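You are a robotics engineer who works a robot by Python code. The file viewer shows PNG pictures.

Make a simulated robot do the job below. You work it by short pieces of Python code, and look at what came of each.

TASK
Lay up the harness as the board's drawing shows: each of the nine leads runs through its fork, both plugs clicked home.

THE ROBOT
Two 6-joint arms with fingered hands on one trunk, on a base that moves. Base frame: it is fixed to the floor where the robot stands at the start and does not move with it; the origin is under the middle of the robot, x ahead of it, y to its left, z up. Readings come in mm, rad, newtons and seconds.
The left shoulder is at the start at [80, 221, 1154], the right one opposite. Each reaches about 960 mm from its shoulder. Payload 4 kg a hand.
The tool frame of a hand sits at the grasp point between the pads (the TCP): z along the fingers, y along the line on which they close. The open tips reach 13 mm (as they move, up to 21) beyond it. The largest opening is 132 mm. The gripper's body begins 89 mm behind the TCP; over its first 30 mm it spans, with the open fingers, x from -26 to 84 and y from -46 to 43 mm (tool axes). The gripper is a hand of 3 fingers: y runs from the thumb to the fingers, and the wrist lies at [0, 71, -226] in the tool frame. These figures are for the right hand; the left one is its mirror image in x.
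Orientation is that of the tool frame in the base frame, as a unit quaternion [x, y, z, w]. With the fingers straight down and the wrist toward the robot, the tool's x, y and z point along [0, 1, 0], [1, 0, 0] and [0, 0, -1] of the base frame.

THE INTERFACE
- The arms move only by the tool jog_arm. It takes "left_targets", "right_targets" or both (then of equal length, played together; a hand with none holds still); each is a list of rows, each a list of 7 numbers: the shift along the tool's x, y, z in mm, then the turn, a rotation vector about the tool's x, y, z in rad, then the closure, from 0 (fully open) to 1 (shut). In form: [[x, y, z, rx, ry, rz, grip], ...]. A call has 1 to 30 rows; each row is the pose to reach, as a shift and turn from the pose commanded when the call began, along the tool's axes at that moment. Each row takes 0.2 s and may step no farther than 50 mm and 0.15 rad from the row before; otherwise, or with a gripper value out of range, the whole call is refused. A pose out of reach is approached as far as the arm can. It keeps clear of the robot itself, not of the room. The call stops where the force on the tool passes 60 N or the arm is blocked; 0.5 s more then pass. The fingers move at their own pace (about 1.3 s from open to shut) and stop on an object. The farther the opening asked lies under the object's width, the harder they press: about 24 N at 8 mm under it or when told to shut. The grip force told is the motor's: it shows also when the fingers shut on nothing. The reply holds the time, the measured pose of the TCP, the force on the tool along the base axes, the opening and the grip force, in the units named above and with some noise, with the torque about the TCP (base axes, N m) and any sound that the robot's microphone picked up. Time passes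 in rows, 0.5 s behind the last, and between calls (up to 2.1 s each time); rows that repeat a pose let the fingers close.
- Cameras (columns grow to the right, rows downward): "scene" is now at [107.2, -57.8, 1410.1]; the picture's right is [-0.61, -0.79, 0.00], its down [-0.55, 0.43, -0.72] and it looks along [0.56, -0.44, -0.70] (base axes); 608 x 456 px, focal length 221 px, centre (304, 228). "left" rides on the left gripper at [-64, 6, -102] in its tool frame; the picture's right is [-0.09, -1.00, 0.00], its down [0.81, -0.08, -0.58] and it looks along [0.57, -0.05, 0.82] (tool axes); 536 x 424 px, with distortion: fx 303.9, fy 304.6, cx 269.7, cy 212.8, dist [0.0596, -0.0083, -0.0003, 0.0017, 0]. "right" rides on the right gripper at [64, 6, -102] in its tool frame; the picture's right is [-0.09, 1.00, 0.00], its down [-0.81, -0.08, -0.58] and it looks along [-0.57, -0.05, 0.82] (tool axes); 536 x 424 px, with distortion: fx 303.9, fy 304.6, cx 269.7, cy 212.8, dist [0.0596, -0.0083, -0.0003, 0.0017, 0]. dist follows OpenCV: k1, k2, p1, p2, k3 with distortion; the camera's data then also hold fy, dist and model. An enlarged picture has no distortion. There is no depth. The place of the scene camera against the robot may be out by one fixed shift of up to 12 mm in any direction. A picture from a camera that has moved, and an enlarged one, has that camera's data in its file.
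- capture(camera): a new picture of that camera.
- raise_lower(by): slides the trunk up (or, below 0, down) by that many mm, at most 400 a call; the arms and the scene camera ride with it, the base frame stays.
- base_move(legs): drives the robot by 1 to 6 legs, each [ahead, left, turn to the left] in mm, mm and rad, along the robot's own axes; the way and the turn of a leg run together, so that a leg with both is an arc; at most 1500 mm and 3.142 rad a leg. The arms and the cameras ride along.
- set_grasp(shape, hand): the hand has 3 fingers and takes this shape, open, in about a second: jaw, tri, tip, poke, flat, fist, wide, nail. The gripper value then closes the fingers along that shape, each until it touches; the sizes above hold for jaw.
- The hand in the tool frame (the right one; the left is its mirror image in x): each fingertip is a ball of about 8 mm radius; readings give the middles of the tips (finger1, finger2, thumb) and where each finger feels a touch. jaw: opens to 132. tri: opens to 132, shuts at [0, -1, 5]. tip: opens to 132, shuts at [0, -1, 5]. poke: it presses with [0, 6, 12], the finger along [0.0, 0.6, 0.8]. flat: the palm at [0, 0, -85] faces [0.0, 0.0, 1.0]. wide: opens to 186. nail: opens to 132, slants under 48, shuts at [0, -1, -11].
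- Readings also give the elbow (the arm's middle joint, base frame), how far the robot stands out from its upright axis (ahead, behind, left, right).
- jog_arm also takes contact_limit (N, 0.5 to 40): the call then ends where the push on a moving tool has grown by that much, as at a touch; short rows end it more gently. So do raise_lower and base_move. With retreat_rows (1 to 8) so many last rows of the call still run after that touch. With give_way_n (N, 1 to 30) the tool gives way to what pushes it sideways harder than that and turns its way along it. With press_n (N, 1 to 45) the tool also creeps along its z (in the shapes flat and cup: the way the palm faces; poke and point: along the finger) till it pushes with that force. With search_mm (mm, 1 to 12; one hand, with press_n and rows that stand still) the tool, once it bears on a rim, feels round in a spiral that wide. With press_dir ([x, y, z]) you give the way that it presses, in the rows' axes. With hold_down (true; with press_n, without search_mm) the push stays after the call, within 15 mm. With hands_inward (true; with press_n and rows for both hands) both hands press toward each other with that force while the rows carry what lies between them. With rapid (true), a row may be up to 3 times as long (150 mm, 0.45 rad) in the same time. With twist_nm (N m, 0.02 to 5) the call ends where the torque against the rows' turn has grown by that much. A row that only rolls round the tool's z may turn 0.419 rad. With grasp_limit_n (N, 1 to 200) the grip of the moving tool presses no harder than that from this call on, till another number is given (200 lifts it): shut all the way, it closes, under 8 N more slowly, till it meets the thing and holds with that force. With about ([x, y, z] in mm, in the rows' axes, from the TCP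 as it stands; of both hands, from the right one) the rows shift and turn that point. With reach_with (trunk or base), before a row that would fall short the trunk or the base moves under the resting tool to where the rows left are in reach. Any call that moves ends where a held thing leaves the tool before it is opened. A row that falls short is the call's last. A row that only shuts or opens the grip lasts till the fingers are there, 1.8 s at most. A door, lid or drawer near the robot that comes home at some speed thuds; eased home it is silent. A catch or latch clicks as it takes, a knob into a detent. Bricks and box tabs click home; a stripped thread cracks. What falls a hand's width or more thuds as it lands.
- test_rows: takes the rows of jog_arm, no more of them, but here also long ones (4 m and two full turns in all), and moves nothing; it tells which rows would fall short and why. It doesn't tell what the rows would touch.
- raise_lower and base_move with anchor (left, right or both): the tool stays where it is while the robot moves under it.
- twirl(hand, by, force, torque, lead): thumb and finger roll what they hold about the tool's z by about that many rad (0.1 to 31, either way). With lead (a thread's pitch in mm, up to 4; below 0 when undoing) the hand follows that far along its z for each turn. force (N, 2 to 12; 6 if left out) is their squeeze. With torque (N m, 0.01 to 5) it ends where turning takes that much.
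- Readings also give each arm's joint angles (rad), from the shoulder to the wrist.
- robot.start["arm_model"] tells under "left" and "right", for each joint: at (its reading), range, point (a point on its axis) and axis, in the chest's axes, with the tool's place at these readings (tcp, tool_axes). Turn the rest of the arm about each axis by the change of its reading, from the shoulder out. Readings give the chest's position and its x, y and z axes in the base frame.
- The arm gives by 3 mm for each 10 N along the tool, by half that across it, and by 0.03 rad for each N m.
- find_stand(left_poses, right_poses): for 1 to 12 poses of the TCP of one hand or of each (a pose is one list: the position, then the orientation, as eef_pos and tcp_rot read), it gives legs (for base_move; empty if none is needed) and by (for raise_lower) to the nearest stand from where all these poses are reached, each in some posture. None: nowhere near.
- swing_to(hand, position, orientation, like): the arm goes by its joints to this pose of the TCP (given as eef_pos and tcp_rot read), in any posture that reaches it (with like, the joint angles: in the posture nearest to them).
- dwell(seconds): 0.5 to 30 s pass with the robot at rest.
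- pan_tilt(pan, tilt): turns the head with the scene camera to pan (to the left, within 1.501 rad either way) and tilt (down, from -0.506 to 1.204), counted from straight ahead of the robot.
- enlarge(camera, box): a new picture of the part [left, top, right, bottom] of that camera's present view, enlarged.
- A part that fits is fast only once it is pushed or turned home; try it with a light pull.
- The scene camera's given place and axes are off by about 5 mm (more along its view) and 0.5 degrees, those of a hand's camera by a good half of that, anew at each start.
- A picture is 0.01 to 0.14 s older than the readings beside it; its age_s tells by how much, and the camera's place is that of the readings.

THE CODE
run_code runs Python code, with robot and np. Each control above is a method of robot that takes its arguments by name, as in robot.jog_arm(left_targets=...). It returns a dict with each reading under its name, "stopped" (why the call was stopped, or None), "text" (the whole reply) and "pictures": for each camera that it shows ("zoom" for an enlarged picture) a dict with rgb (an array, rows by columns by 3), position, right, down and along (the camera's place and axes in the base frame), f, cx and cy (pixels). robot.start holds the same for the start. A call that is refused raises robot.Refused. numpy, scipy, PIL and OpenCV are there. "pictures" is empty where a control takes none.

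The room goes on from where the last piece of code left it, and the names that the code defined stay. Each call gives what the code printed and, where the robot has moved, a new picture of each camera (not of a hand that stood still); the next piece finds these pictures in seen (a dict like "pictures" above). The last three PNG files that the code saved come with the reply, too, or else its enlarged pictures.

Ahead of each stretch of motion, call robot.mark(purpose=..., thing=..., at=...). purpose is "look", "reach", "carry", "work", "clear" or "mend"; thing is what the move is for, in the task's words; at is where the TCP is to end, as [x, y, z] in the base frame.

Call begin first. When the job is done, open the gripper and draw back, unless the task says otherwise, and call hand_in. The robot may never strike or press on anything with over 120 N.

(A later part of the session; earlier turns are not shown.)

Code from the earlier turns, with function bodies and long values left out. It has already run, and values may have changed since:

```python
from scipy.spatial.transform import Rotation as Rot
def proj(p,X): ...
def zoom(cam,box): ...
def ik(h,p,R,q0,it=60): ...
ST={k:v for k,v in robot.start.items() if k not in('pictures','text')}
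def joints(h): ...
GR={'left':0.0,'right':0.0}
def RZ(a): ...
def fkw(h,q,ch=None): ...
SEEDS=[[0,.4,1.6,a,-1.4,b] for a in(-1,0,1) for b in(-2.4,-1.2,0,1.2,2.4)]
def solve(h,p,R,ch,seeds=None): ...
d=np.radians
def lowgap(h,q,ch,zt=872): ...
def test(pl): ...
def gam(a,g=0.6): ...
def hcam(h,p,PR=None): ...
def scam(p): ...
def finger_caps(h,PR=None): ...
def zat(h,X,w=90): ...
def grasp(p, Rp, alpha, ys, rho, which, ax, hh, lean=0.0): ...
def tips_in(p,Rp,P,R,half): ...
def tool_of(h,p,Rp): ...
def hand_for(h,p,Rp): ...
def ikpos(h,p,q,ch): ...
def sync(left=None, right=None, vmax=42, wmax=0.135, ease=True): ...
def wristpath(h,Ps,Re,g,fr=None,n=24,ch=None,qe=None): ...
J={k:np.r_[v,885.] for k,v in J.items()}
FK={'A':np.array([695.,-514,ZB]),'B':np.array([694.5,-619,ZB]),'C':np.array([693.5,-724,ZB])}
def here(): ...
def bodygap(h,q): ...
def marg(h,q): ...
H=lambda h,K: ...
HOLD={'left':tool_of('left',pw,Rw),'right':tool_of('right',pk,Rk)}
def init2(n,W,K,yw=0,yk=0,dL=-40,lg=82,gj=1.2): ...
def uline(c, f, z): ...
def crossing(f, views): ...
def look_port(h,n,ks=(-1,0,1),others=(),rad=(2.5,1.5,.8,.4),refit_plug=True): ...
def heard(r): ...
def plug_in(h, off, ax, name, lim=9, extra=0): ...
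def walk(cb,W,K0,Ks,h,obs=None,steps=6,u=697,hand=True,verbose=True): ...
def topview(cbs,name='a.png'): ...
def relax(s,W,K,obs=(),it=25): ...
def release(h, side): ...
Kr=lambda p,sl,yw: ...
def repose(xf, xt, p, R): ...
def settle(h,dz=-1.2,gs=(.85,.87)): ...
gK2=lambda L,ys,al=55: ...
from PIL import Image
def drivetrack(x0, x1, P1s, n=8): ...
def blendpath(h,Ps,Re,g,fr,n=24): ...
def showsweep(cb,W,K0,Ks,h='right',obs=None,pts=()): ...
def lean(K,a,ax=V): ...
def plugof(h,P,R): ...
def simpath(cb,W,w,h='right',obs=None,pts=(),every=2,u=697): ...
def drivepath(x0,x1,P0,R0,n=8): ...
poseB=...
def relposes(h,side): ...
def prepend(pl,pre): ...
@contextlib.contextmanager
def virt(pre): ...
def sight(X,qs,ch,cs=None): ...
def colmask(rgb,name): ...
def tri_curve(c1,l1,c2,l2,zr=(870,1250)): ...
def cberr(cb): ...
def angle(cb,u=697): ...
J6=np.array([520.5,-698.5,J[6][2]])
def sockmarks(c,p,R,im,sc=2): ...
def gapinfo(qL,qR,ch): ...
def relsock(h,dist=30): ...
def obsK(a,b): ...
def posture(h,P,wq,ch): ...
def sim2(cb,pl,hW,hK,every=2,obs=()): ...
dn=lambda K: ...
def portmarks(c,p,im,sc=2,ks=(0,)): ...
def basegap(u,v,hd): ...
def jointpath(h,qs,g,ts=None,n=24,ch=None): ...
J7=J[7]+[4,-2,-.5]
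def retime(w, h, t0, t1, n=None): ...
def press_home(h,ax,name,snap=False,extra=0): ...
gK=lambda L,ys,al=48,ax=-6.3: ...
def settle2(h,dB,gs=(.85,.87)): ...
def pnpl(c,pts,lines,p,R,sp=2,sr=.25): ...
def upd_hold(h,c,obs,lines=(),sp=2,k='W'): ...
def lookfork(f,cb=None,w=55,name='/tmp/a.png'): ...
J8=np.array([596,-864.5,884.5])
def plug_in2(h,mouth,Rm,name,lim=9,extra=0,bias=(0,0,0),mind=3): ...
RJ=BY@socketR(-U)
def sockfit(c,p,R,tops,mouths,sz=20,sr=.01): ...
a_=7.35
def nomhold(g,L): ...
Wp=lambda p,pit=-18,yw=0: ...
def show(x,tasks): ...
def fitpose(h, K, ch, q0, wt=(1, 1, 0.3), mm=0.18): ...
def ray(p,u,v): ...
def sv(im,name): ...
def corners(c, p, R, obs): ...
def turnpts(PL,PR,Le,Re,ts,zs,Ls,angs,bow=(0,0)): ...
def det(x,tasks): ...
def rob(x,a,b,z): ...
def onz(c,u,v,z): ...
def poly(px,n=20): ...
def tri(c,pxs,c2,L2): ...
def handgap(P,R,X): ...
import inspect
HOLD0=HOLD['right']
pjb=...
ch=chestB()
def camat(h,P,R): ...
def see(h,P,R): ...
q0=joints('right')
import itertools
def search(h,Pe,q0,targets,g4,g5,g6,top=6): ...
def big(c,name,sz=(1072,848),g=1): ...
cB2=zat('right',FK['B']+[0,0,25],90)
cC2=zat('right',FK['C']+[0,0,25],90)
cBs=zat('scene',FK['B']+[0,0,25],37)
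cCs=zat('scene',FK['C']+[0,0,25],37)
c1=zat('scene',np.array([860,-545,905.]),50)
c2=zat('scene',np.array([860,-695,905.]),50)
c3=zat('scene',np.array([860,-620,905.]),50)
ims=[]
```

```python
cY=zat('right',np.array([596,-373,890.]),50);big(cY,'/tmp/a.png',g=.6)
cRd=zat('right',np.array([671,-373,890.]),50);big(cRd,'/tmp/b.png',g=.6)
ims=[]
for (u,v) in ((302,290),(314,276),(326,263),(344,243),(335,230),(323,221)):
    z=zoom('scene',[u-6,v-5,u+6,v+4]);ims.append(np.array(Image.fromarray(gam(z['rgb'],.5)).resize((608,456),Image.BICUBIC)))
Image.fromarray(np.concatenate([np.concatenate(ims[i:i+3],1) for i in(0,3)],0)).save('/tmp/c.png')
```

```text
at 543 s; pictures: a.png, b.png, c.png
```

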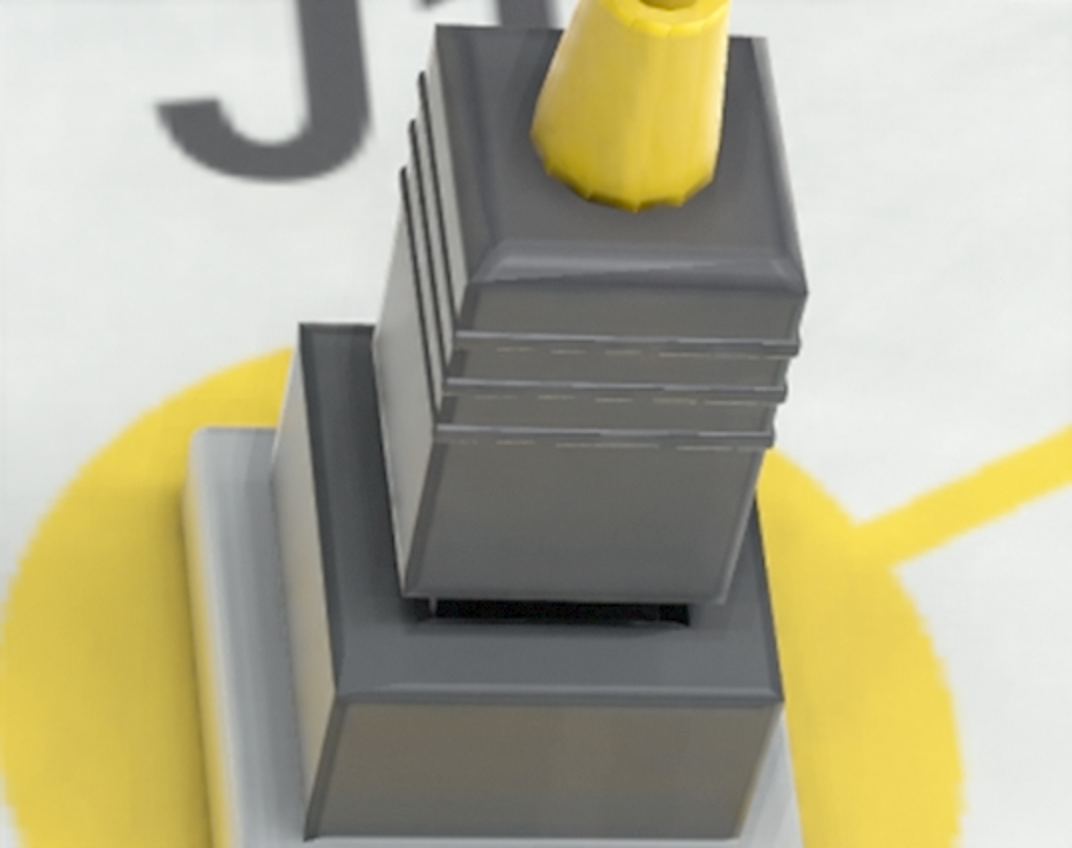

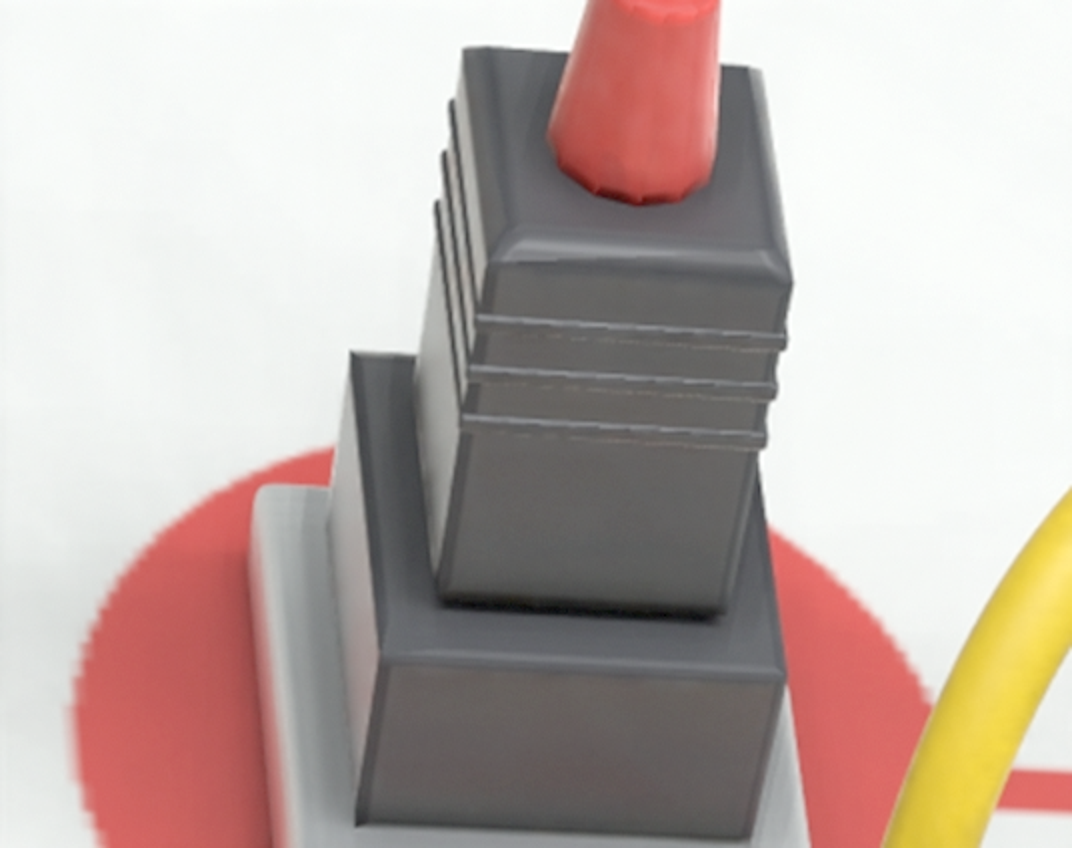

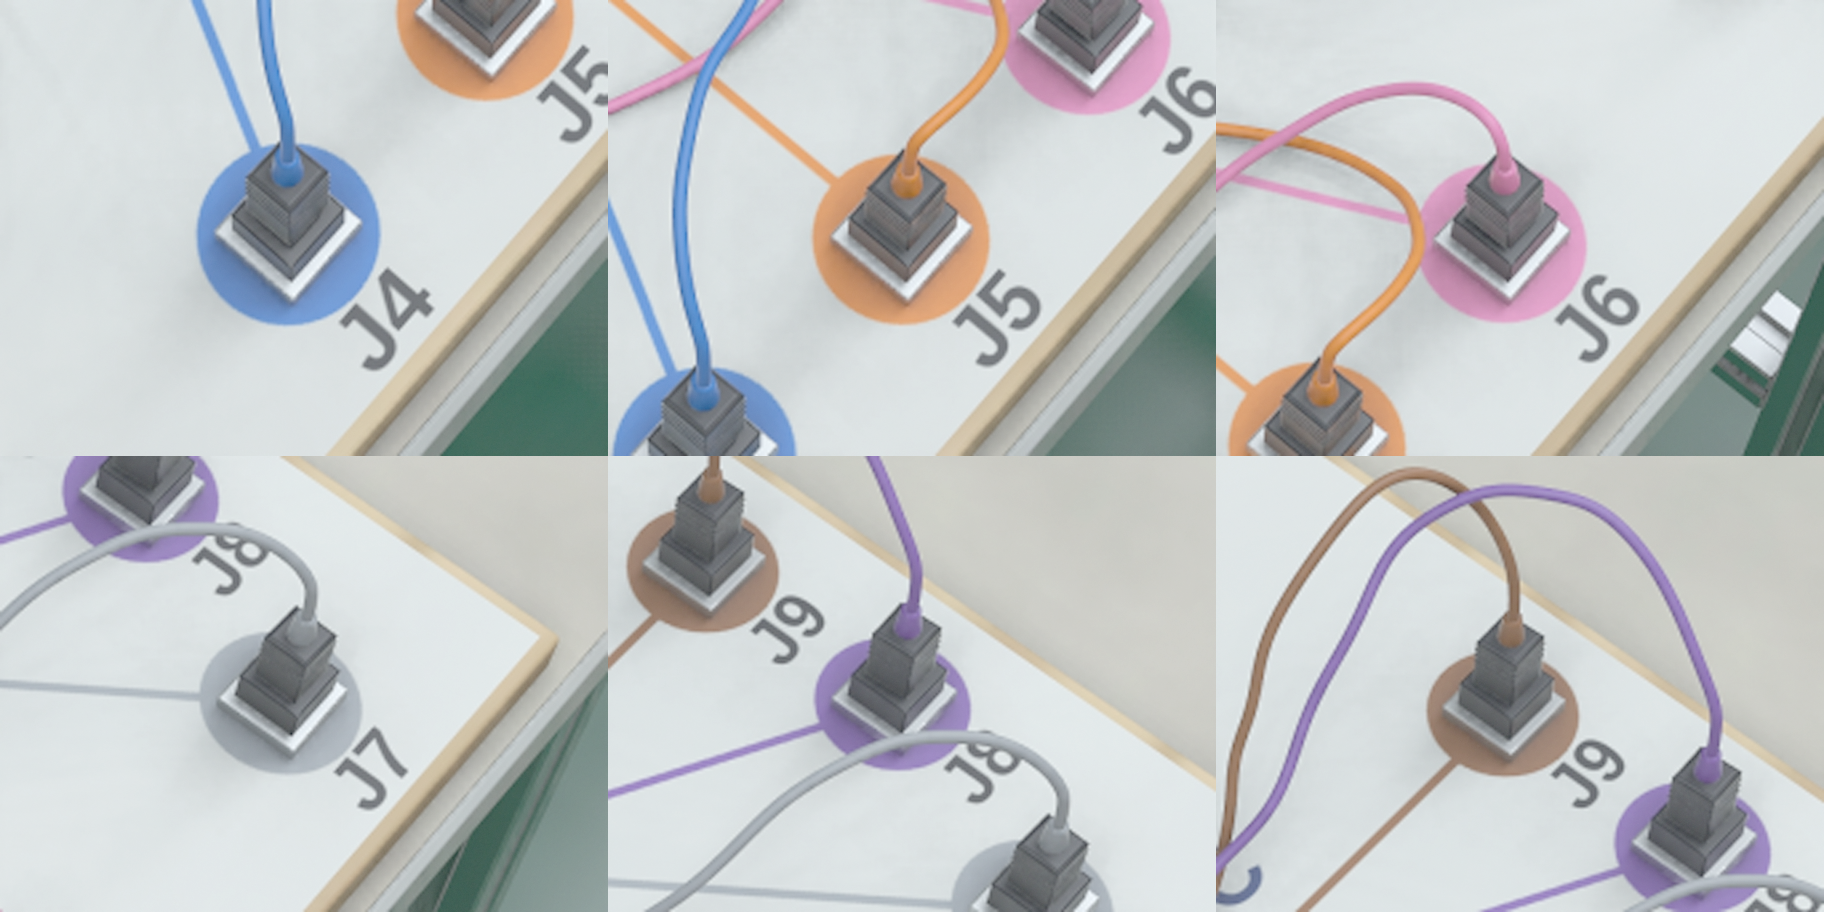

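```python
def gapfit(c,pjx,sock,plug):
    ps,Rs=pnpl(c,sock,[],pjx,RJ,sp=(6,6,.3),sr=.003)
    pp,RR=pnpl(c,plug,[],ps+[0,0,11.5],RJ,sp=(.3,.3,4),sr=.03)
    print(ps.round(1),(pp-ps).round(2),np.degrees(Rot.from_matrix(RJ.T@RR).as_rotvec()).round(1));return ps,pp
# RJ: x down, y=-v, z=-u
pY,ppY=gapfit(cY,pjb,[((0,-10.5,10.5),(337,700)),((0,10.5,10.5),(783,700)),((0,-10.5,-10.5),(300,323))],
 [((11,-a_,a_),(402,597)),((11,a_,a_),(725,603)),((-9.6,-a_,-a_),(437,24)),((-9.6,a_,-a_),(766,37)),((-9.6,a_,a_),(807,292)),((-9.6,-a_,a_),(467,284))])
pR_,ppR=gapfit(cRd,np.array([671,-373,885.7]),[((0,-10.5,10.5),(381,657)),((0,10.5,10.5),(786,678)),((0,-10.5,-10.5),(351,351))],
 [((11,-a_,a_),(438,598)),((11,a_,a_),(728,612)),((-9.6,-a_,-a_),(464,46)),((-9.6,a_,-a_),(761,68)),((-9.6,a_,a_),(793,284)),((-9.6,-a_,a_),(488,264))])
ims=[]
for (u,v) in ((314,276),(326,263),(344,243),(260,308)):
    z=zoom('scene',[u-18,v-14,u+18,v+13]);a=gam(z['rgb'],.45);h_,w_=a.shape[:2]
    ims.append(np.array(Image.fromarray(a[h_//2-90:h_//2+90,w_//2-90:w_//2+90]).resize((720,720),Image.BICUBIC)))
Image.fromarray(np.concatenate([np.concatenate(ims[i:i+2],1) for i in(0,2)],0)).save('/tmp/c.png')
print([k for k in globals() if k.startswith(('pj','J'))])
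```

```text
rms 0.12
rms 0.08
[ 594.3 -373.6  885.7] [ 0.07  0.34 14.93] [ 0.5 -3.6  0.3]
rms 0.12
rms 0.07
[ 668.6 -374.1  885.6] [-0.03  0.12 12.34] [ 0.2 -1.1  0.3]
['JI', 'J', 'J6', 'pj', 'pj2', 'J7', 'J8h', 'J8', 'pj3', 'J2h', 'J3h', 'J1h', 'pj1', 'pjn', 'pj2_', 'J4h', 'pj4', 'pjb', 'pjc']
at 543 s; pictures: c.png
```

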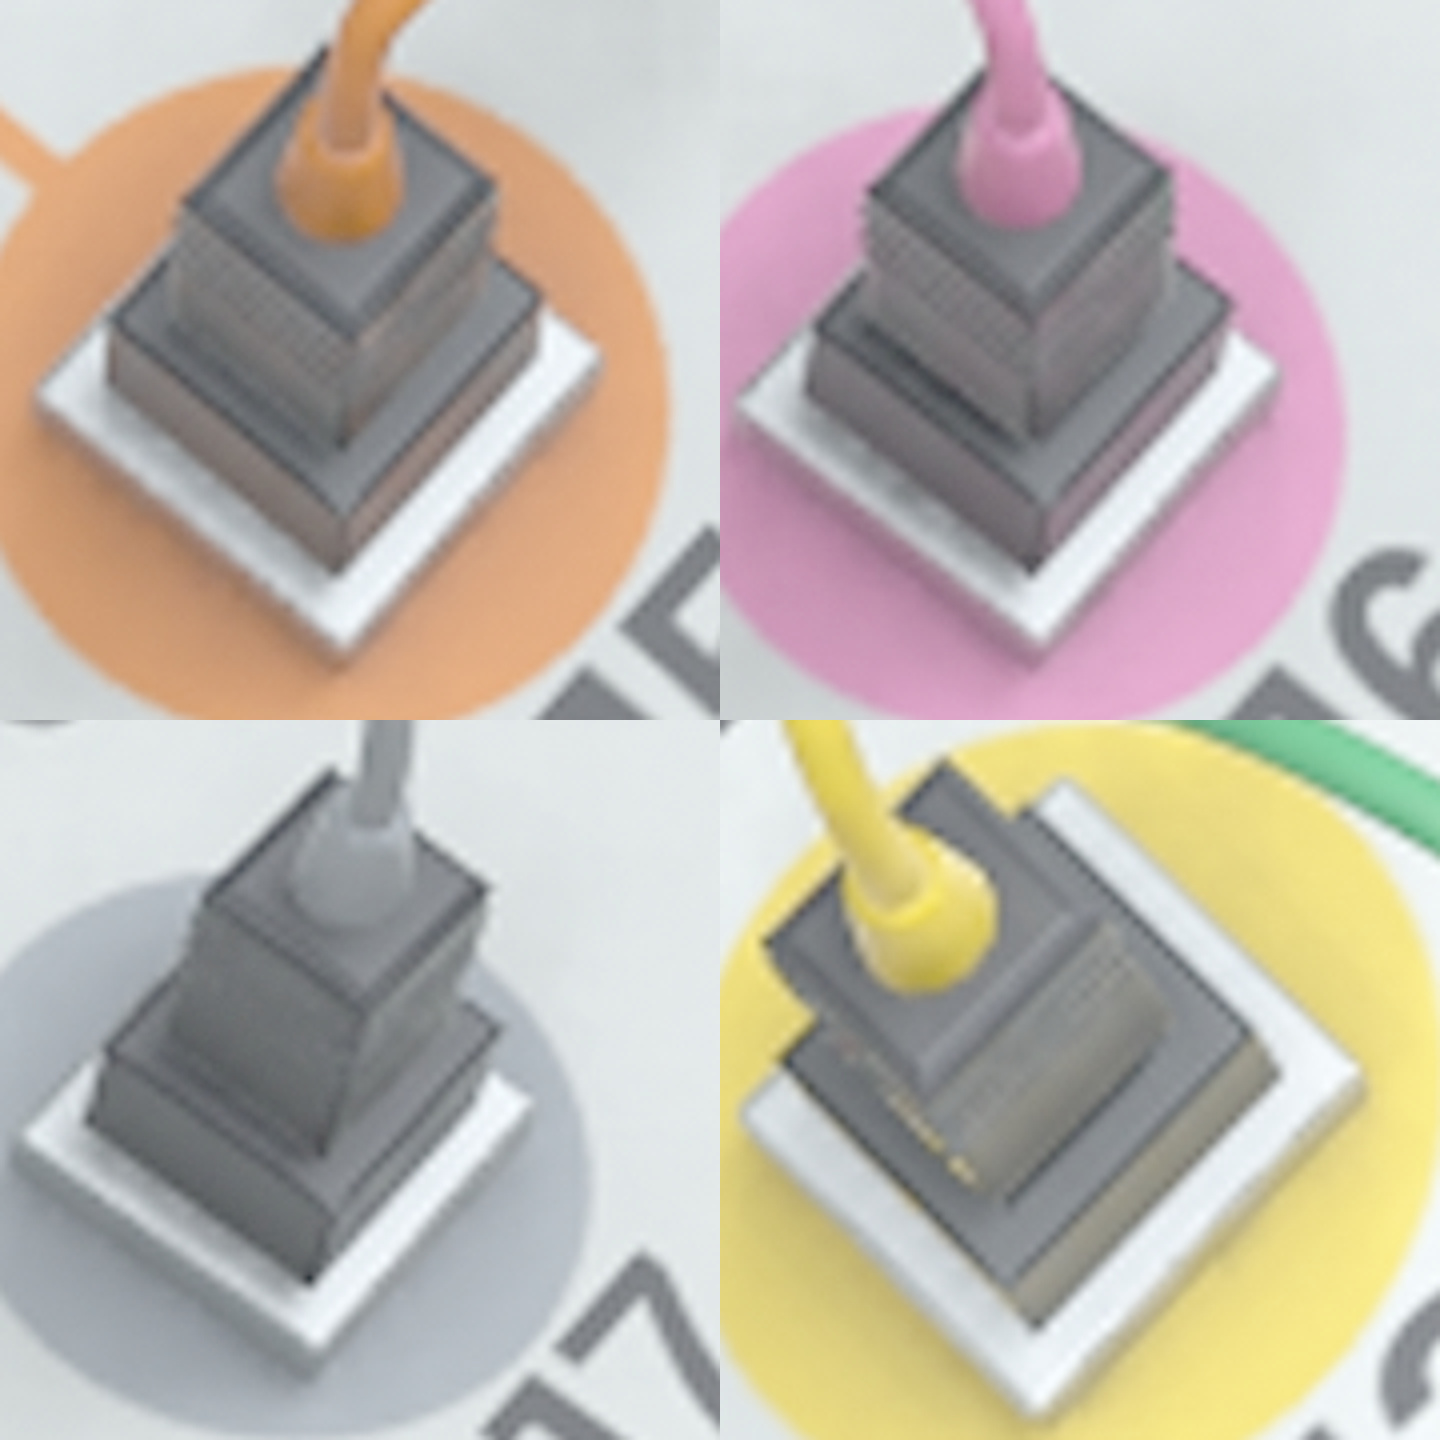

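```python
print(J,J6,J7,J8)
def tilecam(u,v): return scam(zoom('scene',[u-18,v-14,u+18,v+13]))
def t2(px,off,c):
    h_,w_=c['rgb'].shape[:2];return ((np.array(px,float)-off)/4+[w_//2-90,h_//2-90])*2
D={'orange':((314,276),(0,0),[(110,322),(340,510),(541,296)],[(183,200),(355,340),(496,186),(325,47)],(342,447)),
'pink':((326,263),(720,0),[(814,328),(1040,508),(1233,303)],[(868,190),(1035,317),(1171,173)],(1028,442)),
'grey':((344,243),(0,720),[(105,1050),(328,1212),(501,1029)],[(204,900),(360,1005),(488,886),(331,768)],(320,1155)),
'yellow':((260,308),(720,720),[(779,1060),(1008,1285),(1252,1035)],[(764,941),(925,1095),(1107,915),(945,760)],(985,1190))}
cs_=[(-1,-1),(-1,1),(1,1),(1,-1)];SJ={}
for k,(uv,off,so,to,bo) in D.items():
    c=tilecam(*uv);g0=onz(c,t2(so[1],off,c)/2,885.7) if False else None
    r_=c['along']+c['right']*((t2(so[1],off,c)[0]/2-c['cx'])/c['f'])+c['down']*((t2(so[1],off,c)[1]/2-c['cy'])/c['f'])
    g0=c['position']+r_*(885.7-c['position'][2])/r_[2]+[10.5,-10.5,0]
    print(k)
    SJ[k]=gapfit(c,g0,[((0,a*10.5,b*10.5),t2(p_,off,c)) for (a,b),p_ in zip(cs_,so)],[((-9.6,a*a_,b*a_),t2(p_,off,c)) for (a,b),p_ in zip(cs_,to)]+[((11,-a_,a_),t2(bo,off,c))])
```

```text
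{1: array([ 669.5, -371.8,  885. ]), 2: array([ 596.4, -372.6,  885. ]), 3: array([ 518.4, -402.3,  885. ]), 4: array([ 518.3, -536.7,  885. ]), 5: array([ 522.445, -619.984,  884.583]), 6: array([ 517.5, -696.2,  885. ]), 7: array([ 516.4, -834.2,  885. ]), 8: array([ 591.4, -864.3,  885. ]), 9: array([ 670.253, -863.675,  884.722])} [ 520.5 -698.5  885. ] [ 520.4 -836.2  884.5] [ 596.  -864.5  884.5]
orange
Traceback (most recent call last):
  File "code387", line 15, in <module>
    SJ[k]=gapfit(c,g0,[((0,a*10.5,b*10.5),t2(p_,off,c)) for (a,b),p_ in zip(cs_,so)],[((-9.6,a*a_,b*a_),t2(p_,off,c)) for (a,b),p_ in zip(cs_,to)]+[((11,-a_,a_),t2(bo,off,c))])
          ~~~~~~^^^^^^^^^^^^^^^^^^^^^^^^^^^^^^^^^^^^^^^^^^^^^^^^^^^^^^^^^^^^^^^^^^^^^^^^^^^^^^^^^^^^^^^^^^^^^^^^^^^^^^^^^^^^^^^^^^^^^^^^^^^^^^^^^^^^^^^^^^^^^^^^^^^^^^^^^^^^^^^^
  File "code386", line 2, in gapfit
    ps,Rs=pnpl(c,sock,[],pjx,RJ,sp=(6,6,.3),sr=.003)
          ~~~~^^^^^^^^^^^^^^^^^^^^^^^^^^^^^^^^^^^^^^
  File "code225", line 10, in pnpl
    s=least_squares(res,np.zeros(6));print('rms %.2f'%(np.sqrt(np.mean(s.fun[:-6]**2))*.2));return PRx(s.x)
  File "code30", line 4, in least_squares
    x0=np.array(x0,float);s=so.least_squares(lambda y,*a:f(y-1+x0,*a),np.ones(len(x0)),loss=loss,f_scale=f_scale,**k);s.x=s.x-1+x0;return s
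                            ^^^^^^^^^^^^^^^^
AttributeError: 'list' object has no attribute 'least_squares'
at 543 s; pictures: 1047_zoom.png
```

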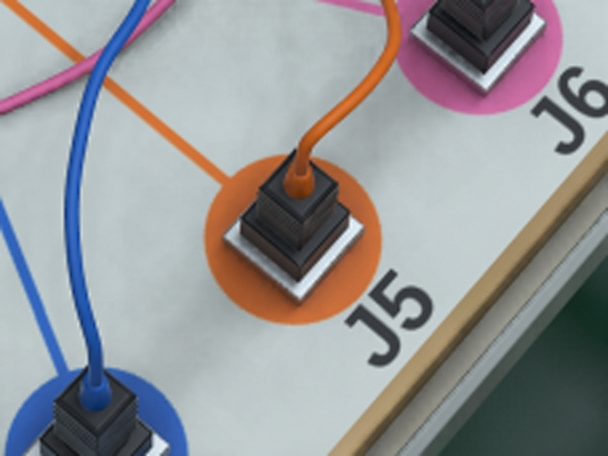

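```python
import scipy.optimize as so
for k,(uv,off,sk_,to_,bo_) in D.items():
    c=tilecam(*uv)
    r_=c['along']+c['right']*((t2(sk_[1],off,c)[0]/2-c['cx'])/c['f'])+c['down']*((t2(sk_[1],off,c)[1]/2-c['cy'])/c['f'])
    g0=c['position']+r_*(885.7-c['position'][2])/r_[2]+[10.5,-10.5,0]
    print(k)
    SJ[k]=gapfit(c,g0,[((0,a*10.5,b*10.5),t2(p_,off,c)) for (a,b),p_ in zip(cs_,sk_)],[((-9.6,a*a_,b*a_),t2(p_,off,c)) for (a,b),p_ in zip(cs_,to_)]+[((11,-a_,a_),t2(bo_,off,c))])
Image.new('RGB',(8,8)).save('/tmp/a.png')
```

```text
orange
rms 0.29
rms 0.14
[ 522.3 -619.4  885.7] [-0.17 -0.16 11.47] [-0.2  0.6  0.4]
pink
rms 0.23
rms 0.13
[ 521.5 -699.9  885.7] [ 0.98  0.5  11.95] [ 1.5 -2.9  2. ]
grey
rms 0.22
rms 0.29
[ 520.4 -835.9  885.7] [-0.   -0.05 12.06] [ 2.  -1.1 -1. ]
yellow
rms 0.28
rms 0.21
[ 599.9 -372.6  885.7] [ 0.23  0.02 18.36] [-0.3 -1.4 -1.2]
at 543 s; pictures: a.png
```

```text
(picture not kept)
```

```python
import types
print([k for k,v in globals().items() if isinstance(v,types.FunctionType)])
print(HOLD0,HOLD)
print(poseB('right'),joints('right'),GR)
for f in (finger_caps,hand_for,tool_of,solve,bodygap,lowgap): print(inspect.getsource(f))
```

```text
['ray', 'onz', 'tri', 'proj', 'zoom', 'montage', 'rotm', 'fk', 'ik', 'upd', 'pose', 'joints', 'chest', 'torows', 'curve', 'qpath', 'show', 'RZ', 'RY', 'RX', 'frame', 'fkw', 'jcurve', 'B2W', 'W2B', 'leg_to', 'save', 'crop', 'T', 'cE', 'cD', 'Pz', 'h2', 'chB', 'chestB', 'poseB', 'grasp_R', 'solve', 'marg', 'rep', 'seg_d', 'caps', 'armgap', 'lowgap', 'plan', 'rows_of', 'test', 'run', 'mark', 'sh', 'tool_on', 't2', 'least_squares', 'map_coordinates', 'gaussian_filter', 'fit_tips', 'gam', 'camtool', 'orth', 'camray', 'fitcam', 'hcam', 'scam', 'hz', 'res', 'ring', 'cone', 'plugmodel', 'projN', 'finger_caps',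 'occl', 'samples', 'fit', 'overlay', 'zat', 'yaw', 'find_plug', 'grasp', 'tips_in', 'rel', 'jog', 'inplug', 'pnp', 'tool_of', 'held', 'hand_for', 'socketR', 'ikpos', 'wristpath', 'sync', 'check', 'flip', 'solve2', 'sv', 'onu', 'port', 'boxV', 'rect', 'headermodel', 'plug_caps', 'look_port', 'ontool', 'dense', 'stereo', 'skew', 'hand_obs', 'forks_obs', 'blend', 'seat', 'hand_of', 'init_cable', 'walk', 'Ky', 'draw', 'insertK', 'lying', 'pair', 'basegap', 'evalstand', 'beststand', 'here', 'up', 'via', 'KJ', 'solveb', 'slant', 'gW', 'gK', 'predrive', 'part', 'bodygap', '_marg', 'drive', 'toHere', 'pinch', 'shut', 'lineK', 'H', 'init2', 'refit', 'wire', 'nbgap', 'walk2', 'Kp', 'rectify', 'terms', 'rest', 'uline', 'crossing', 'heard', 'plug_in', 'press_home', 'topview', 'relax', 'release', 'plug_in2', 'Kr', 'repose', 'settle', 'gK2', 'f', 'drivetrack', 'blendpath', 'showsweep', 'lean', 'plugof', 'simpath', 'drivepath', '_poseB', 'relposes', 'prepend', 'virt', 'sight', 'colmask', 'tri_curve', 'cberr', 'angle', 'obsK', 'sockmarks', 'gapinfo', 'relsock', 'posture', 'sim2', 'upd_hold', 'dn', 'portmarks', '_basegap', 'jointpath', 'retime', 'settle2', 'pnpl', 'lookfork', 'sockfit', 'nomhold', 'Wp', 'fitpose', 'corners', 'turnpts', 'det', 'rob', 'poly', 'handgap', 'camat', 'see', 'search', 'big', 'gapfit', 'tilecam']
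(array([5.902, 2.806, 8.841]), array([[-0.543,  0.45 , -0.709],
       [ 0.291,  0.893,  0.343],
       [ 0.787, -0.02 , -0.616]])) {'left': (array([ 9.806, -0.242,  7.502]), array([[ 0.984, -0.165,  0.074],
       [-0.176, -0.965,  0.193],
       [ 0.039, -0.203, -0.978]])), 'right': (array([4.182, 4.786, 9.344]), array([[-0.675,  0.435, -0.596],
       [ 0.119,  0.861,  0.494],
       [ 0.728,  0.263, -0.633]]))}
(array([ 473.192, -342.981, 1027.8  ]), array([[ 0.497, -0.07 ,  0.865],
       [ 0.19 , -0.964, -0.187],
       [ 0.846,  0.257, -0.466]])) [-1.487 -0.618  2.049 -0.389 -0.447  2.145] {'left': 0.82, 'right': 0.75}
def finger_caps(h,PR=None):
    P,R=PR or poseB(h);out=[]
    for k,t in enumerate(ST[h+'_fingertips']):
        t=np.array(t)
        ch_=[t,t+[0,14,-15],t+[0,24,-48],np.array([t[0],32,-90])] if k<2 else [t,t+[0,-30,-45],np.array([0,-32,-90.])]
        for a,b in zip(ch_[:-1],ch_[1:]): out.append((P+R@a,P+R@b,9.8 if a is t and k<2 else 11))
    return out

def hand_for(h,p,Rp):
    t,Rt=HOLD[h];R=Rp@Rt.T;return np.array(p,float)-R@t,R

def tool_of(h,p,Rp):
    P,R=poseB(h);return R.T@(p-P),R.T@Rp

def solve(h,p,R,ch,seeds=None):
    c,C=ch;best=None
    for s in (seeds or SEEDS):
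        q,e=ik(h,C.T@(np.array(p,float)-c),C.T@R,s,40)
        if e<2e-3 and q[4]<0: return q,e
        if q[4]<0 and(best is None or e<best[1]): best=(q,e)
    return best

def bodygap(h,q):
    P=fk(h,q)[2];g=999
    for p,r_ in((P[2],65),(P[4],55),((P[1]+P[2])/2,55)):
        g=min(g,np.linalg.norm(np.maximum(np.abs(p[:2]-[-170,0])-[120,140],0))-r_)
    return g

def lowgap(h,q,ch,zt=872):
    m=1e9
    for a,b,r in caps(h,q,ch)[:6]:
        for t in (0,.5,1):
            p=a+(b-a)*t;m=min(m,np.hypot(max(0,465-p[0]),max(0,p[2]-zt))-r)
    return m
at 543 s; pictures: none, as the robot has not moved
```

```python
cRf=zoom('right',[180,40,420,230]);cRf=hcam('right',cRf);big(cRf,'/tmp/a.png')
cSf=zat('scene',np.array([590,-410,920.]),80);big(cSf,'/tmp/b.png',(1216,912))
```

```text
at 543 s; pictures: a.png, b.png
```

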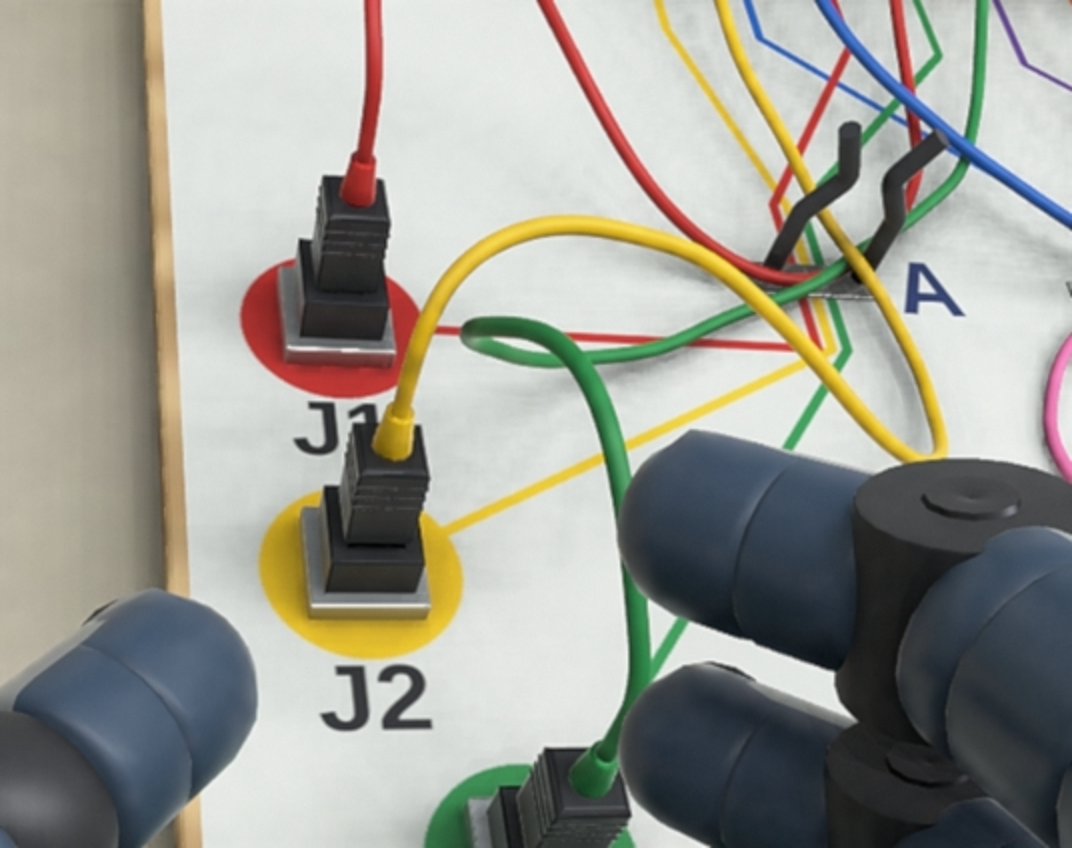

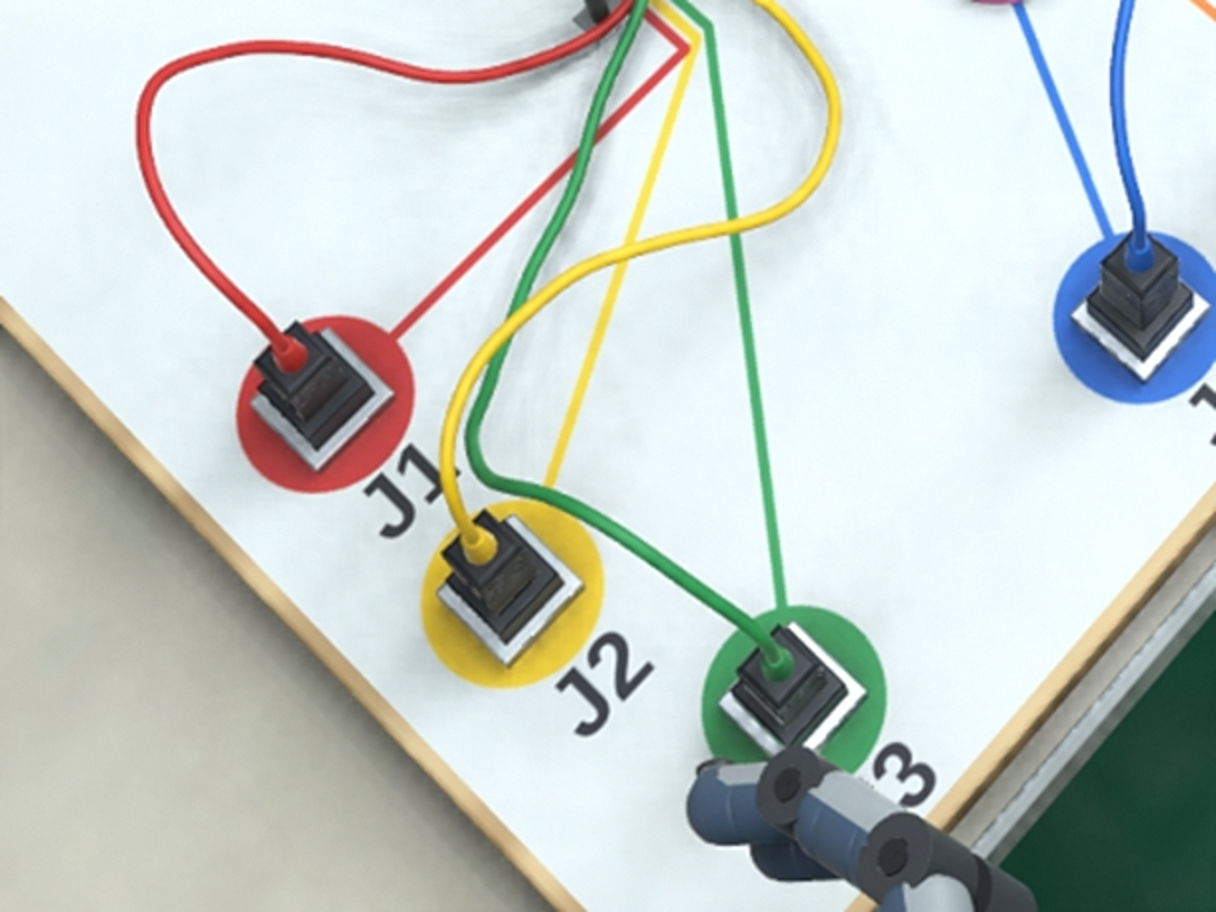

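```python
L2=poly([(600,765),(630,720),(640,670),(635,590),(622,480),(600,400),(565,350),(520,327),(480,326),(467,335),(490,350),(550,361),(620,355),(690,340),(760,305)])/2
G3=tri(cSf,[(770,648),(730,610),(660,562),(600,520),(540,492),(495,482),(472,445),(490,380),(520,295),(560,215)],cRf,L2)
L2y=poly([(400,415),(412,365),(435,300),(470,258),(520,232),(580,224),(650,237),(720,267),(780,322),(840,388),(895,447),(930,455)])/2
Y3=tri(cSf,[(468,527),(450,480),(452,420),(480,365),(530,308),(590,267),(660,244),(750,222)],cRf,L2y)
```

```text
(770, 648) [ 522. -402.  940.] 0.2
(730, 610) [ 533. -401.  949.] 0.8
(660, 562) [ 540. -394. 1003.] 0.3
(600, 520) [ 567. -394.  968.] 0.6
(540, 492) [ 588. -390.  952.] 0.6
(495, 482) [ 604. -385.  934.] 0.6
(472, 445) [ 621. -389.  917.] 6.4
(490, 380) [ 633. -404.  906.] 0.6
(520, 295) [ 654. -428.  879.] 0.4
(560, 215) [ 665. -452.  870.] 6.9
(468, 527) [ 595. -372.  952.] 5.1
(450, 480) [ 613. -378.  934.] 4.9
(452, 420) [ 624. -389.  934.] 0.5
(480, 365) [ 627. -402.  940.] 0.5
(530, 308) [ 628. -421.  939.] 0.7
(590, 267) [ 626. -439.  935.] 0.9
(660, 244) [ 619. -456.  927.] 0.9
(750, 222) [ 609. -478.  914.] 0.7
at 543 s; pictures: none, as the robot has not moved
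```

```python
GREEN3=poly([(521,-403,912),(522,-402,935),(531,-401,955),(548,-398,969),(568,-394,968),(588,-390,952),(604,-385,934),(621,-389,917),(633,-404,905),(654,-428,880)],6)
YEL3=poly([(597,-373,918),(605,-375,930),(613,-378,935),(624,-389,937),(627,-402,940),(628,-421,939),(626,-439,935),(619,-456,927)],6)
def hgap(h,P,R,X):
    out=[]
    for a,b,r in finger_caps(h,(P,R)):
        t=np.clip((X-a)@(b-a)/max(1e-6,(b-a)@(b-a)),0,1);out.append(np.linalg.norm(X-(a+t[:,None]*(b-a)),axis=1)-r)
    return np.array(out).min()
pYp=pjb*[1,1,0]+[-1,0,885.7+13.5]
for yw in (0,-90):
  Rp=RZ(d(yw))@RJ
  for h in('right','left'):
    for ys in(1,-1):
      for al in(30,40,48,60):
        g=grasp(pYp,Rp,al,ys,22,'rear',-6.3,2.8)
        s_=solve(h,*g,ch,seeds=[joints(h)]+list(SEEDS))
        if s_ is None or s_[1]>2e-3: continue
        q=s_[0];print(yw,Rp[:,2].round(1),h,ys,al,'q',q.round(2),'dq',np.abs(q-joints(h)).max().round(2),'marg %.2f'%marg(h,q),'low %.0f'%lowgap(h,q,ch),'green %.0f'%hgap(h,*g,GREEN3),'z',g[1][:,2].round(2),'x',g[1][:,0].round(2))
```

```text
0 [-1.  0.  0.] right 1 30 q [-0.88 -0.28  1.33  2.15 -0.55 -0.12] dq 2.53 marg 0.67 low 42 green -9 z [ 0.87 -0.01 -0.5 ] x [ 0.46 -0.38  0.8 ]
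0 [-1.  0.  0.] right 1 40 q [-0.87 -0.29  1.47  1.65 -0.48  0.47] dq 2.04 marg 0.67 low 60 green -9 z [ 0.77 -0.01 -0.64] x [ 0.59 -0.38  0.71]
0 [-1.  0.  0.] right 1 48 q [-0.85 -0.28  1.54  1.26 -0.53  0.93] dq 1.65 marg 0.65 low 72 green -9 z [ 0.67 -0.01 -0.74] x [ 0.69 -0.38  0.62]
0 [-1.  0.  0.] right 1 60 q [-0.83 -0.22  1.6   0.9  -0.71  1.4 ] dq 1.29 marg 0.62 low 88 green -9 z [ 0.5  -0.   -0.87] x [ 0.8  -0.38  0.46]
0 [-1.  0.  0.] right -1 30 q [-1.37 -0.14  1.22 -1.53 -1.27 -0.15] dq 2.29 marg 0.50 low 6 green -2 z [ 0.87 -0.01 -0.5 ] x [-0.47 -0.37 -0.8 ]
0 [-1.  0.  0.] right -1 40 q [-1.33 -0.16  1.36 -1.36 -1.22 -0.43] dq 2.58 marg 0.54 low 28 green -0 z [ 0.77 -0.01 -0.64] x [-0.6  -0.37 -0.71]
0 [-1.  0.  0.] right -1 48 q [-1.29 -0.15  1.43 -1.22 -1.22 -0.65] dq 2.8 marg 0.58 low 46 green 2 z [ 0.67 -0.01 -0.74] x [-0.69 -0.37 -0.62]
0 [-1.  0.  0.] right -1 60 q [-1.23 -0.11  1.5  -1.02 -1.27 -0.96] dq 3.11 marg 0.63 low 70 green 8 z [ 0.5  -0.   -0.87] x [-0.81 -0.37 -0.46]
0 [-1.  0.  0.] left -1 30 q [-1.28 -0.34  1.37 -1.54 -1.27 -2.02] dq 2.52 marg 0.58 low 42 green -3 z [ 0.87 -0.01 -0.5 ] x [-0.47 -0.37 -0.8 ]
0 [-1.  0.  0.] left -1 40 q [-1.19 -0.41  1.55 -1.42 -1.12 -2.08] dq 2.58 marg 0.68 low 60 green -1 z [ 0.77 -0.01 -0.64] x [-0.6  -0.37 -0.71]
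0 [-1.  0.  0.] left -1 48 q [-1.09 -0.45  1.66 -1.29 -0.98 -2.15] dq 2.65 marg 0.70 low 72 green 1 z [ 0.67 -0.01 -0.74] x [-0.69 -0.37 -0.62]
0 [-1.  0.  0.] left -1 60 q [-0.89 -0.5   1.79 -1.02 -0.77 -2.36] dq 2.86 marg 0.64 low 88 green 6 z [ 0.5  -0.   -0.87] x [-0.81 -0.37 -0.46]
-90 [0. 1. 0.] right 1 40 q [-1.39  0.5   0.47 -1.3  -1.41 -1.83] dq 3.97 marg 0.02 low 60 green 7 z [-0.01 -0.77 -0.64] x [-0.38 -0.59  0.71]
-90 [0. 1. 0.] right 1 48 q [-1.36  0.34  0.83 -1.2  -1.37 -1.96] dq 4.11 marg 0.38 low 72 green 7 z [-0.01 -0.67 -0.74] x [-0.38 -0.69  0.62]
-90 [0. 1. 0.] right 1 60 q [-1.29  0.21  1.12 -1.03 -1.28 -2.05] dq 4.19 marg 0.57 low 88 green 6 z [-0.   -0.5  -0.87] x [-0.38 -0.8   0.46]
-90 [0. 1. 0.] left 1 30 q [ 0.47 -0.56  1.49  2.03 -0.78  1.77] dq 1.84 marg -0.35 low 6 green 9 z [-0.01 -0.87 -0.5 ] x [-0.38 -0.46  0.8 ]
-90 [0. 1. 0.] left 1 40 q [ 0.27 -0.62  1.65  1.96 -0.48  1.83] dq 1.76 marg -0.17 low 28 green 9 z [-0.01 -0.77 -0.64] x [-0.38 -0.59  0.71]
-90 [0. 1. 0.] left 1 48 q [ 0.09 -0.63  1.74  1.69 -0.23  2.09] dq 1.59 marg 0.05 low 46 green 9 z [-0.01 -0.67 -0.74] x [-0.38 -0.69  0.62]
-90 [0. 1. 0.] left 1 60 q [-0.15 -0.62  1.85 -0.23 -0.24 -2.29] dq 2.8 marg 0.35 low 70 green 8 z [-0.   -0.5  -0.87] x [-0.38 -0.8   0.46]
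-90 [0. 1. 0.] left -1 30 q [ 0.61 -0.29  1.34  1.11 -1.95 -0.04] dq 0.92 marg 0.06 low 42 green 14 z [-0.01 -0.87 -0.5 ] x [-0.37  0.47 -0.8 ]
-90 [0. 1. 0.] left -1 40 q [ 0.52 -0.34  1.5   1.06 -1.87  0.16] dq 0.87 marg 0.04 low 60 green 14 z [-0.01 -0.77 -0.64] x [-0.37  0.6  -0.71]
-90 [0. 1. 0.] left -1 48 q [ 0.43 -0.36  1.6   1.01 -1.82  0.33] dq 0.82 marg -0.00 low 72 green 14 z [-0.01 -0.67 -0.74] x [-0.37  0.69 -0.62]
-90 [0. 1. 0.] left -1 60 q [ 0.28 -0.36  1.71  0.92 -1.75  0.59] dq 0.72 marg 0.04 low 88 green 15 z [-0.   -0.5  -0.87] x [-0.37  0.81 -0.46]
at 543 s; pictures: none, as the robot has not moved
```

```python
qR=joints('right')
def search2(h,Pe,q0,targets,g4,g5,g6,top=4):
    out=[]
    for d4,d5,d6 in itertools.product(g4,g5,g6):
        q=q0.copy();q[3:]+=[d4,d5,d6]
        q=ikpos(h,np.array(Pe,float),q,ch);P,R=fkw(h,q,ch)[:2];c=camat(h,P,R)
        if min((X-c['position'])@c['along'] for X in targets)<50: continue
        px=np.array([proj(c,X) for X in targets])
        if (px[:,0]>20).all() and (px[:,0]<515).all() and (px[:,1]>20).all() and (px[:,1]<125).all():
            out.append((round(np.sqrt(d4**2+d5**2+.6*d6**2),2),q.round(2),R[:,2].round(2),c['position'].round(0),px.round(0).tolist(),round(marg(h,q),2)))
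    out.sort(key=lambda x:x[0])
    for o in out[:top]: print(o)
TG=[np.array(x,float) for x in([521,-699,890],[520,-836,890])]
for Pe in([430,-540,990],[420,-580,970],[400,-600,960]):
    print(Pe);search2('right',Pe,qR,TG,np.arange(-.9,1,.3),np.arange(-.9,.5,.3),np.arange(-1.2,1.3,.3))
```

```text
[430, -540, 990]
(np.float64(0.0), array([-0.93, -0.73,  2.03, -0.39, -0.45,  2.15]), array([ 0.57, -0.63, -0.52]), array([ 410., -483., 1093.]), [[314.0, 86.0], [397.0, 51.0]], np.float64(0.42))
(np.float64(0.3), array([-1.  , -0.67,  2.06, -0.39, -0.75,  2.15]), array([ 0.46, -0.69, -0.56]), array([ 429., -475., 1091.]), [[294.0, 68.0], [374.0, 38.0]], np.float64(0.49))
(np.float64(0.3), array([-0.84, -0.77,  1.96, -0.39, -0.15,  2.15]), array([ 0.66, -0.59, -0.46]), array([ 392., -490., 1092.]), [[331.0, 101.0], [417.0, 57.0]], np.float64(0.39))
(np.float64(0.38), array([-1.02, -0.73,  1.99, -0.69, -0.45,  2.45]), array([ 0.59, -0.66, -0.46]), array([ 405., -478., 1090.]), [[307.0, 100.0], [386.0, 67.0]], np.float64(0.42))
[420, -580, 970]
(np.float64(0.23), array([-0.78, -0.71,  1.93, -0.39, -0.45,  1.85]), array([ 0.56, -0.72, -0.41]), array([ 405., -501., 1059.]), [[261.0, 92.0], [346.0, 80.0]], np.float64(0.44))
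(np.float64(0.3), array([-0.87, -0.7 ,  1.89, -0.69, -0.45,  2.15]), array([ 0.57, -0.74, -0.35]), array([ 402., -495., 1053.]), [[253.0, 105.0], [333.0, 95.0]], np.float64(0.45))
(np.float64(0.3), array([-0.68, -0.73,  1.9 , -0.39, -0.15,  2.15]), array([ 0.55, -0.69, -0.48]), array([ 392., -525., 1073.]), [[269.0, 83.0], [359.0, 27.0]], np.float64(0.42))
(np.float64(0.38), array([-0.86, -0.69,  1.93, -0.69, -0.45,  2.45]), array([ 0.46, -0.75, -0.47]), array([ 408., -514., 1070.]), [[248.0, 76.0], [335.0, 30.0]], np.float64(0.46))
[400, -600, 960]
(np.float64(0.23), array([-0.69, -0.72,  1.91, -0.39, -0.45,  1.85]), array([ 0.49, -0.76, -0.43]), array([ 394., -520., 1049.]), [[222.0, 54.0], [319.0, 43.0]], np.float64(0.43))
(np.float64(0.3), array([-0.79, -0.71,  1.87, -0.69, -0.45,  2.15]), array([ 0.5 , -0.79, -0.36]), array([ 391., -514., 1043.]), [[215.0, 68.0], [307.0, 60.0]], np.float64(0.44))
(np.float64(0.38), array([-0.77, -0.72,  1.83, -0.69, -0.45,  1.85]), array([ 0.61, -0.75, -0.26]), array([ 383., -500., 1025.]), [[222.0, 85.0], [302.0, 107.0]], np.float64(0.43))
(np.float64(0.38), array([-0.6 , -0.74,  1.84, -0.39, -0.15,  1.85]), array([ 0.56, -0.74, -0.36]), array([ 377., -523., 1049.]), [[228.0, 84.0], [322.0, 62.0]], np.float64(0.41))
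at 543 s; pictures: none, as the robot has not moved
```

```python
RL=RZ(d(-90))@RJ
gY=grasp(pYp,RL,50,-1,22,'rear',-6.0,2.8)
Ppre=gY[0]-gY[1][:,2]*38
print(gY[0],Ppre,tips_in(pYp,RL,*gY,9.5),ST['left_fingertips'])
qe=solve('left',Ppre,gY[1],ch,seeds=[joints('left')])[0]
wl=wristpath('left',[[790,-318,1045],[690,-292,1015],[618,-308,968],Ppre],gY[1],.76,fr=[.3,.65,.95,1],n=28,qe=qe)
wr=wristpath('right',[[445,-410,1025],[428,-480,1008],[425,-530,990]],None,GR['right'],n=28,qe=list(qR[3:]))
pl=sync(wl,retime(wr,'right',0,.8),vmax=38,wmax=.12);test(pl)
RED3=poly([(671,-373,915),(678,-374,960),(700,-382,995),(725,-400,995),(730,-430,950),(712,-480,890)],8)
print([round(hgap('left',P,R,RED3)) for P,R in zip(*pl['left'][:2])]);print(pl['left'][0].round(0))
print(see('left',Ppre,gY[1]),proj(camat('left',Ppre,gY[1]),pYp))
```

```text
[ 594.829 -363.154  904.951] [ 595.021 -338.729  934.061] [[  7.5  -2.5  18.1]
 [ -6.8 -11.5   1.1]
 [ -5.2  11.5   4.5]] [[-11.3, 19.0, 6.2], [12.0, 20.3, 5.2], [0.1, -20.8, 4.5]]
left rows 12 ikerr 0.000 marg -0.33 dq 0.10 low 114 qend [ 0.52 -0.4   1.74  0.97 -1.94  0.37]
right rows 12 ikerr 0.000 marg 0.37 dq 0.08 low 171 qend [-0.97 -0.74  2.04 -0.39 -0.45  2.15]
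armgap 109 at 0
dist [380. 350. 328. 312. 294. 267.]
left hand would fall short: row 6, 7, 8, 9, 10, 11, 12 (row 6: the arm would meet the robot's body; short by 15.0 mm and 0.052 rad; another posture of the arm reaches the last pose; with reach_with the robot looks for a place from which the rows are in reach)
[74, 74, 74, 72, 69, 71, 72, 69, 64, 61, 56, 50]
[[ 849. -356. 1042.]
 [ 820. -334. 1045.]
 [ 788. -317. 1045.]
 [ 755. -305. 1039.]
 [ 721. -296. 1028.]
 [ 693. -292. 1016.]
 [ 665. -294. 1002.]
 [ 641. -299.  987.]
 [ 623. -305.  973.]
 [ 605. -318.  953.]
 [ 596. -332.  940.]
 [ 595. -339.  934.]]
(array([ 627., -317., 1051.]), [[191.0, -180.0], [262.0, -321.0], [322.0, -440.0], [-270.0, -508.0], [274.0, 143.0]]) [272.765 142.971]
at 543 s; pictures: scene
```

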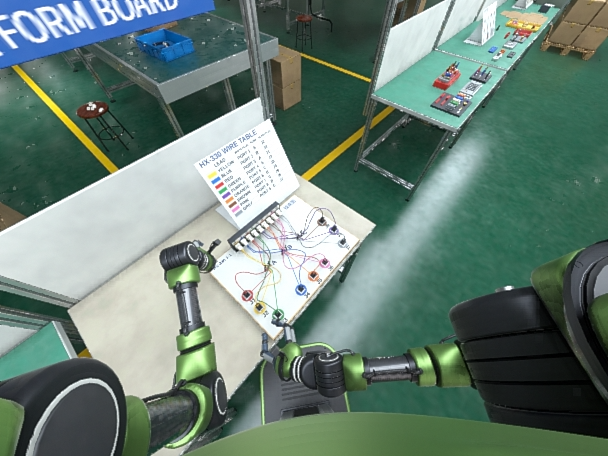

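```python
HOLDp=HOLD['right']
tipsH=np.array([[11.7,17.5,6.5],[-12.3,-1.4,-.1],[.2,-6.1,.7]]);mid=(tipsH[0]+tipsH[2])/2;ln=(tipsH[0]-tipsH[2])/np.linalg.norm(tipsH[0]-tipsH[2])
def holdat(al,ax=-5.8,hh=2.):
    Rt=HOLDp[1].copy();y=ln;x=Rt[:,0]-(Rt[:,0]@y)*y;x/=np.linalg.norm(x);Rt=np.c_[x,y,np.cross(x,y)];Rt=Rot.from_rotvec(y*d(al)).as_matrix()@Rt
    return mid-Rt@np.array([ax,0,hh]),Rt
for al in(-10,0,10):
    t,Rt=holdat(al);HOLD['right']=(t,Rt);g=H('right',(pYp,RJ));q=solve('right',*g,ch,seeds=[joints('right')])[0]
    print(al,((tipsH-t)@Rt).round(1).tolist(),g[0].round(1),g[1][:,2].round(2),q.round(2))
```

```text
Traceback (most recent call last):
  File "code396", line 7, in <module>
    t,Rt=holdat(al);HOLD['right']=(t,Rt);g=H('right',(pYp,RJ));q=solve('right',*g,ch,seeds=[joints('right')])[0]
                                                                 ~~~~~~~~~~~~~~~~~~~~~~~~~~~~~~~~~~~~~~~~~~~~^^^
TypeError: 'NoneType' object is not subscriptable
at 543 s; pictures: none, as the robot has not moved
```

```python
def ikq(h,P,R,q0): return ik(h,ch[1].T@(P-ch[0]),ch[1].T@R,q0,60)
for al in(-12,-6,0,6,12):
    t,Rt=holdat(al);HOLD['right']=(t,Rt);g=H('right',(pYp,RJ));q,e=ikq('right',*g,q0)
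    print(al,((tipsH-t)@Rt).round(1).tolist(),g[0].round(1),g[1][:,2].round(2),q.round(2),round(e,4))
```

```text
-12 [[-5.8, 13.4, 2.0], [4.5, -14.8, 10.4], [-5.8, -13.4, 2.0]] [ 591.4 -364.9  903.8] [ 0.78 -0.22 -0.58] [-1.12 -0.26  1.41 -0.03  0.12  2.22] 0.0
-6 [[-5.8, 13.4, 2.0], [3.6, -14.8, 11.4], [-5.8, -13.4, 2.0]] [ 591.3 -364.9  904.2] [ 0.72 -0.22 -0.66] [-1.1  -0.26  1.48  0.71 -0.06  1.52] 0.0001
0 [[-5.8, 13.4, 2.0], [2.6, -14.8, 12.3], [-5.8, -13.4, 2.0]] [ 591.2 -364.9  904.5] [ 0.64 -0.22 -0.73] [-1.08 -0.25  1.53  0.36 -0.22  1.9 ] 0.0
6 [[-5.8, 13.4, 2.0], [1.5, -14.8, 13.2], [-5.8, -13.4, 2.0]] [ 591.2 -364.9  904.9] [ 0.56 -0.22 -0.8 ] [-1.05 -0.22  1.57  0.32 -0.38  1.97] 0.0
12 [[-5.8, 13.4, 2.0], [0.2, -14.8, 13.9], [-5.8, -13.4, 2.0]] [ 591.2 -364.9  905.2] [ 0.48 -0.22 -0.85] [-1.03 -0.19  1.59  0.31 -0.53  2.02] 0.0
at 543 s; pictures: none, as the robot has not moved
```

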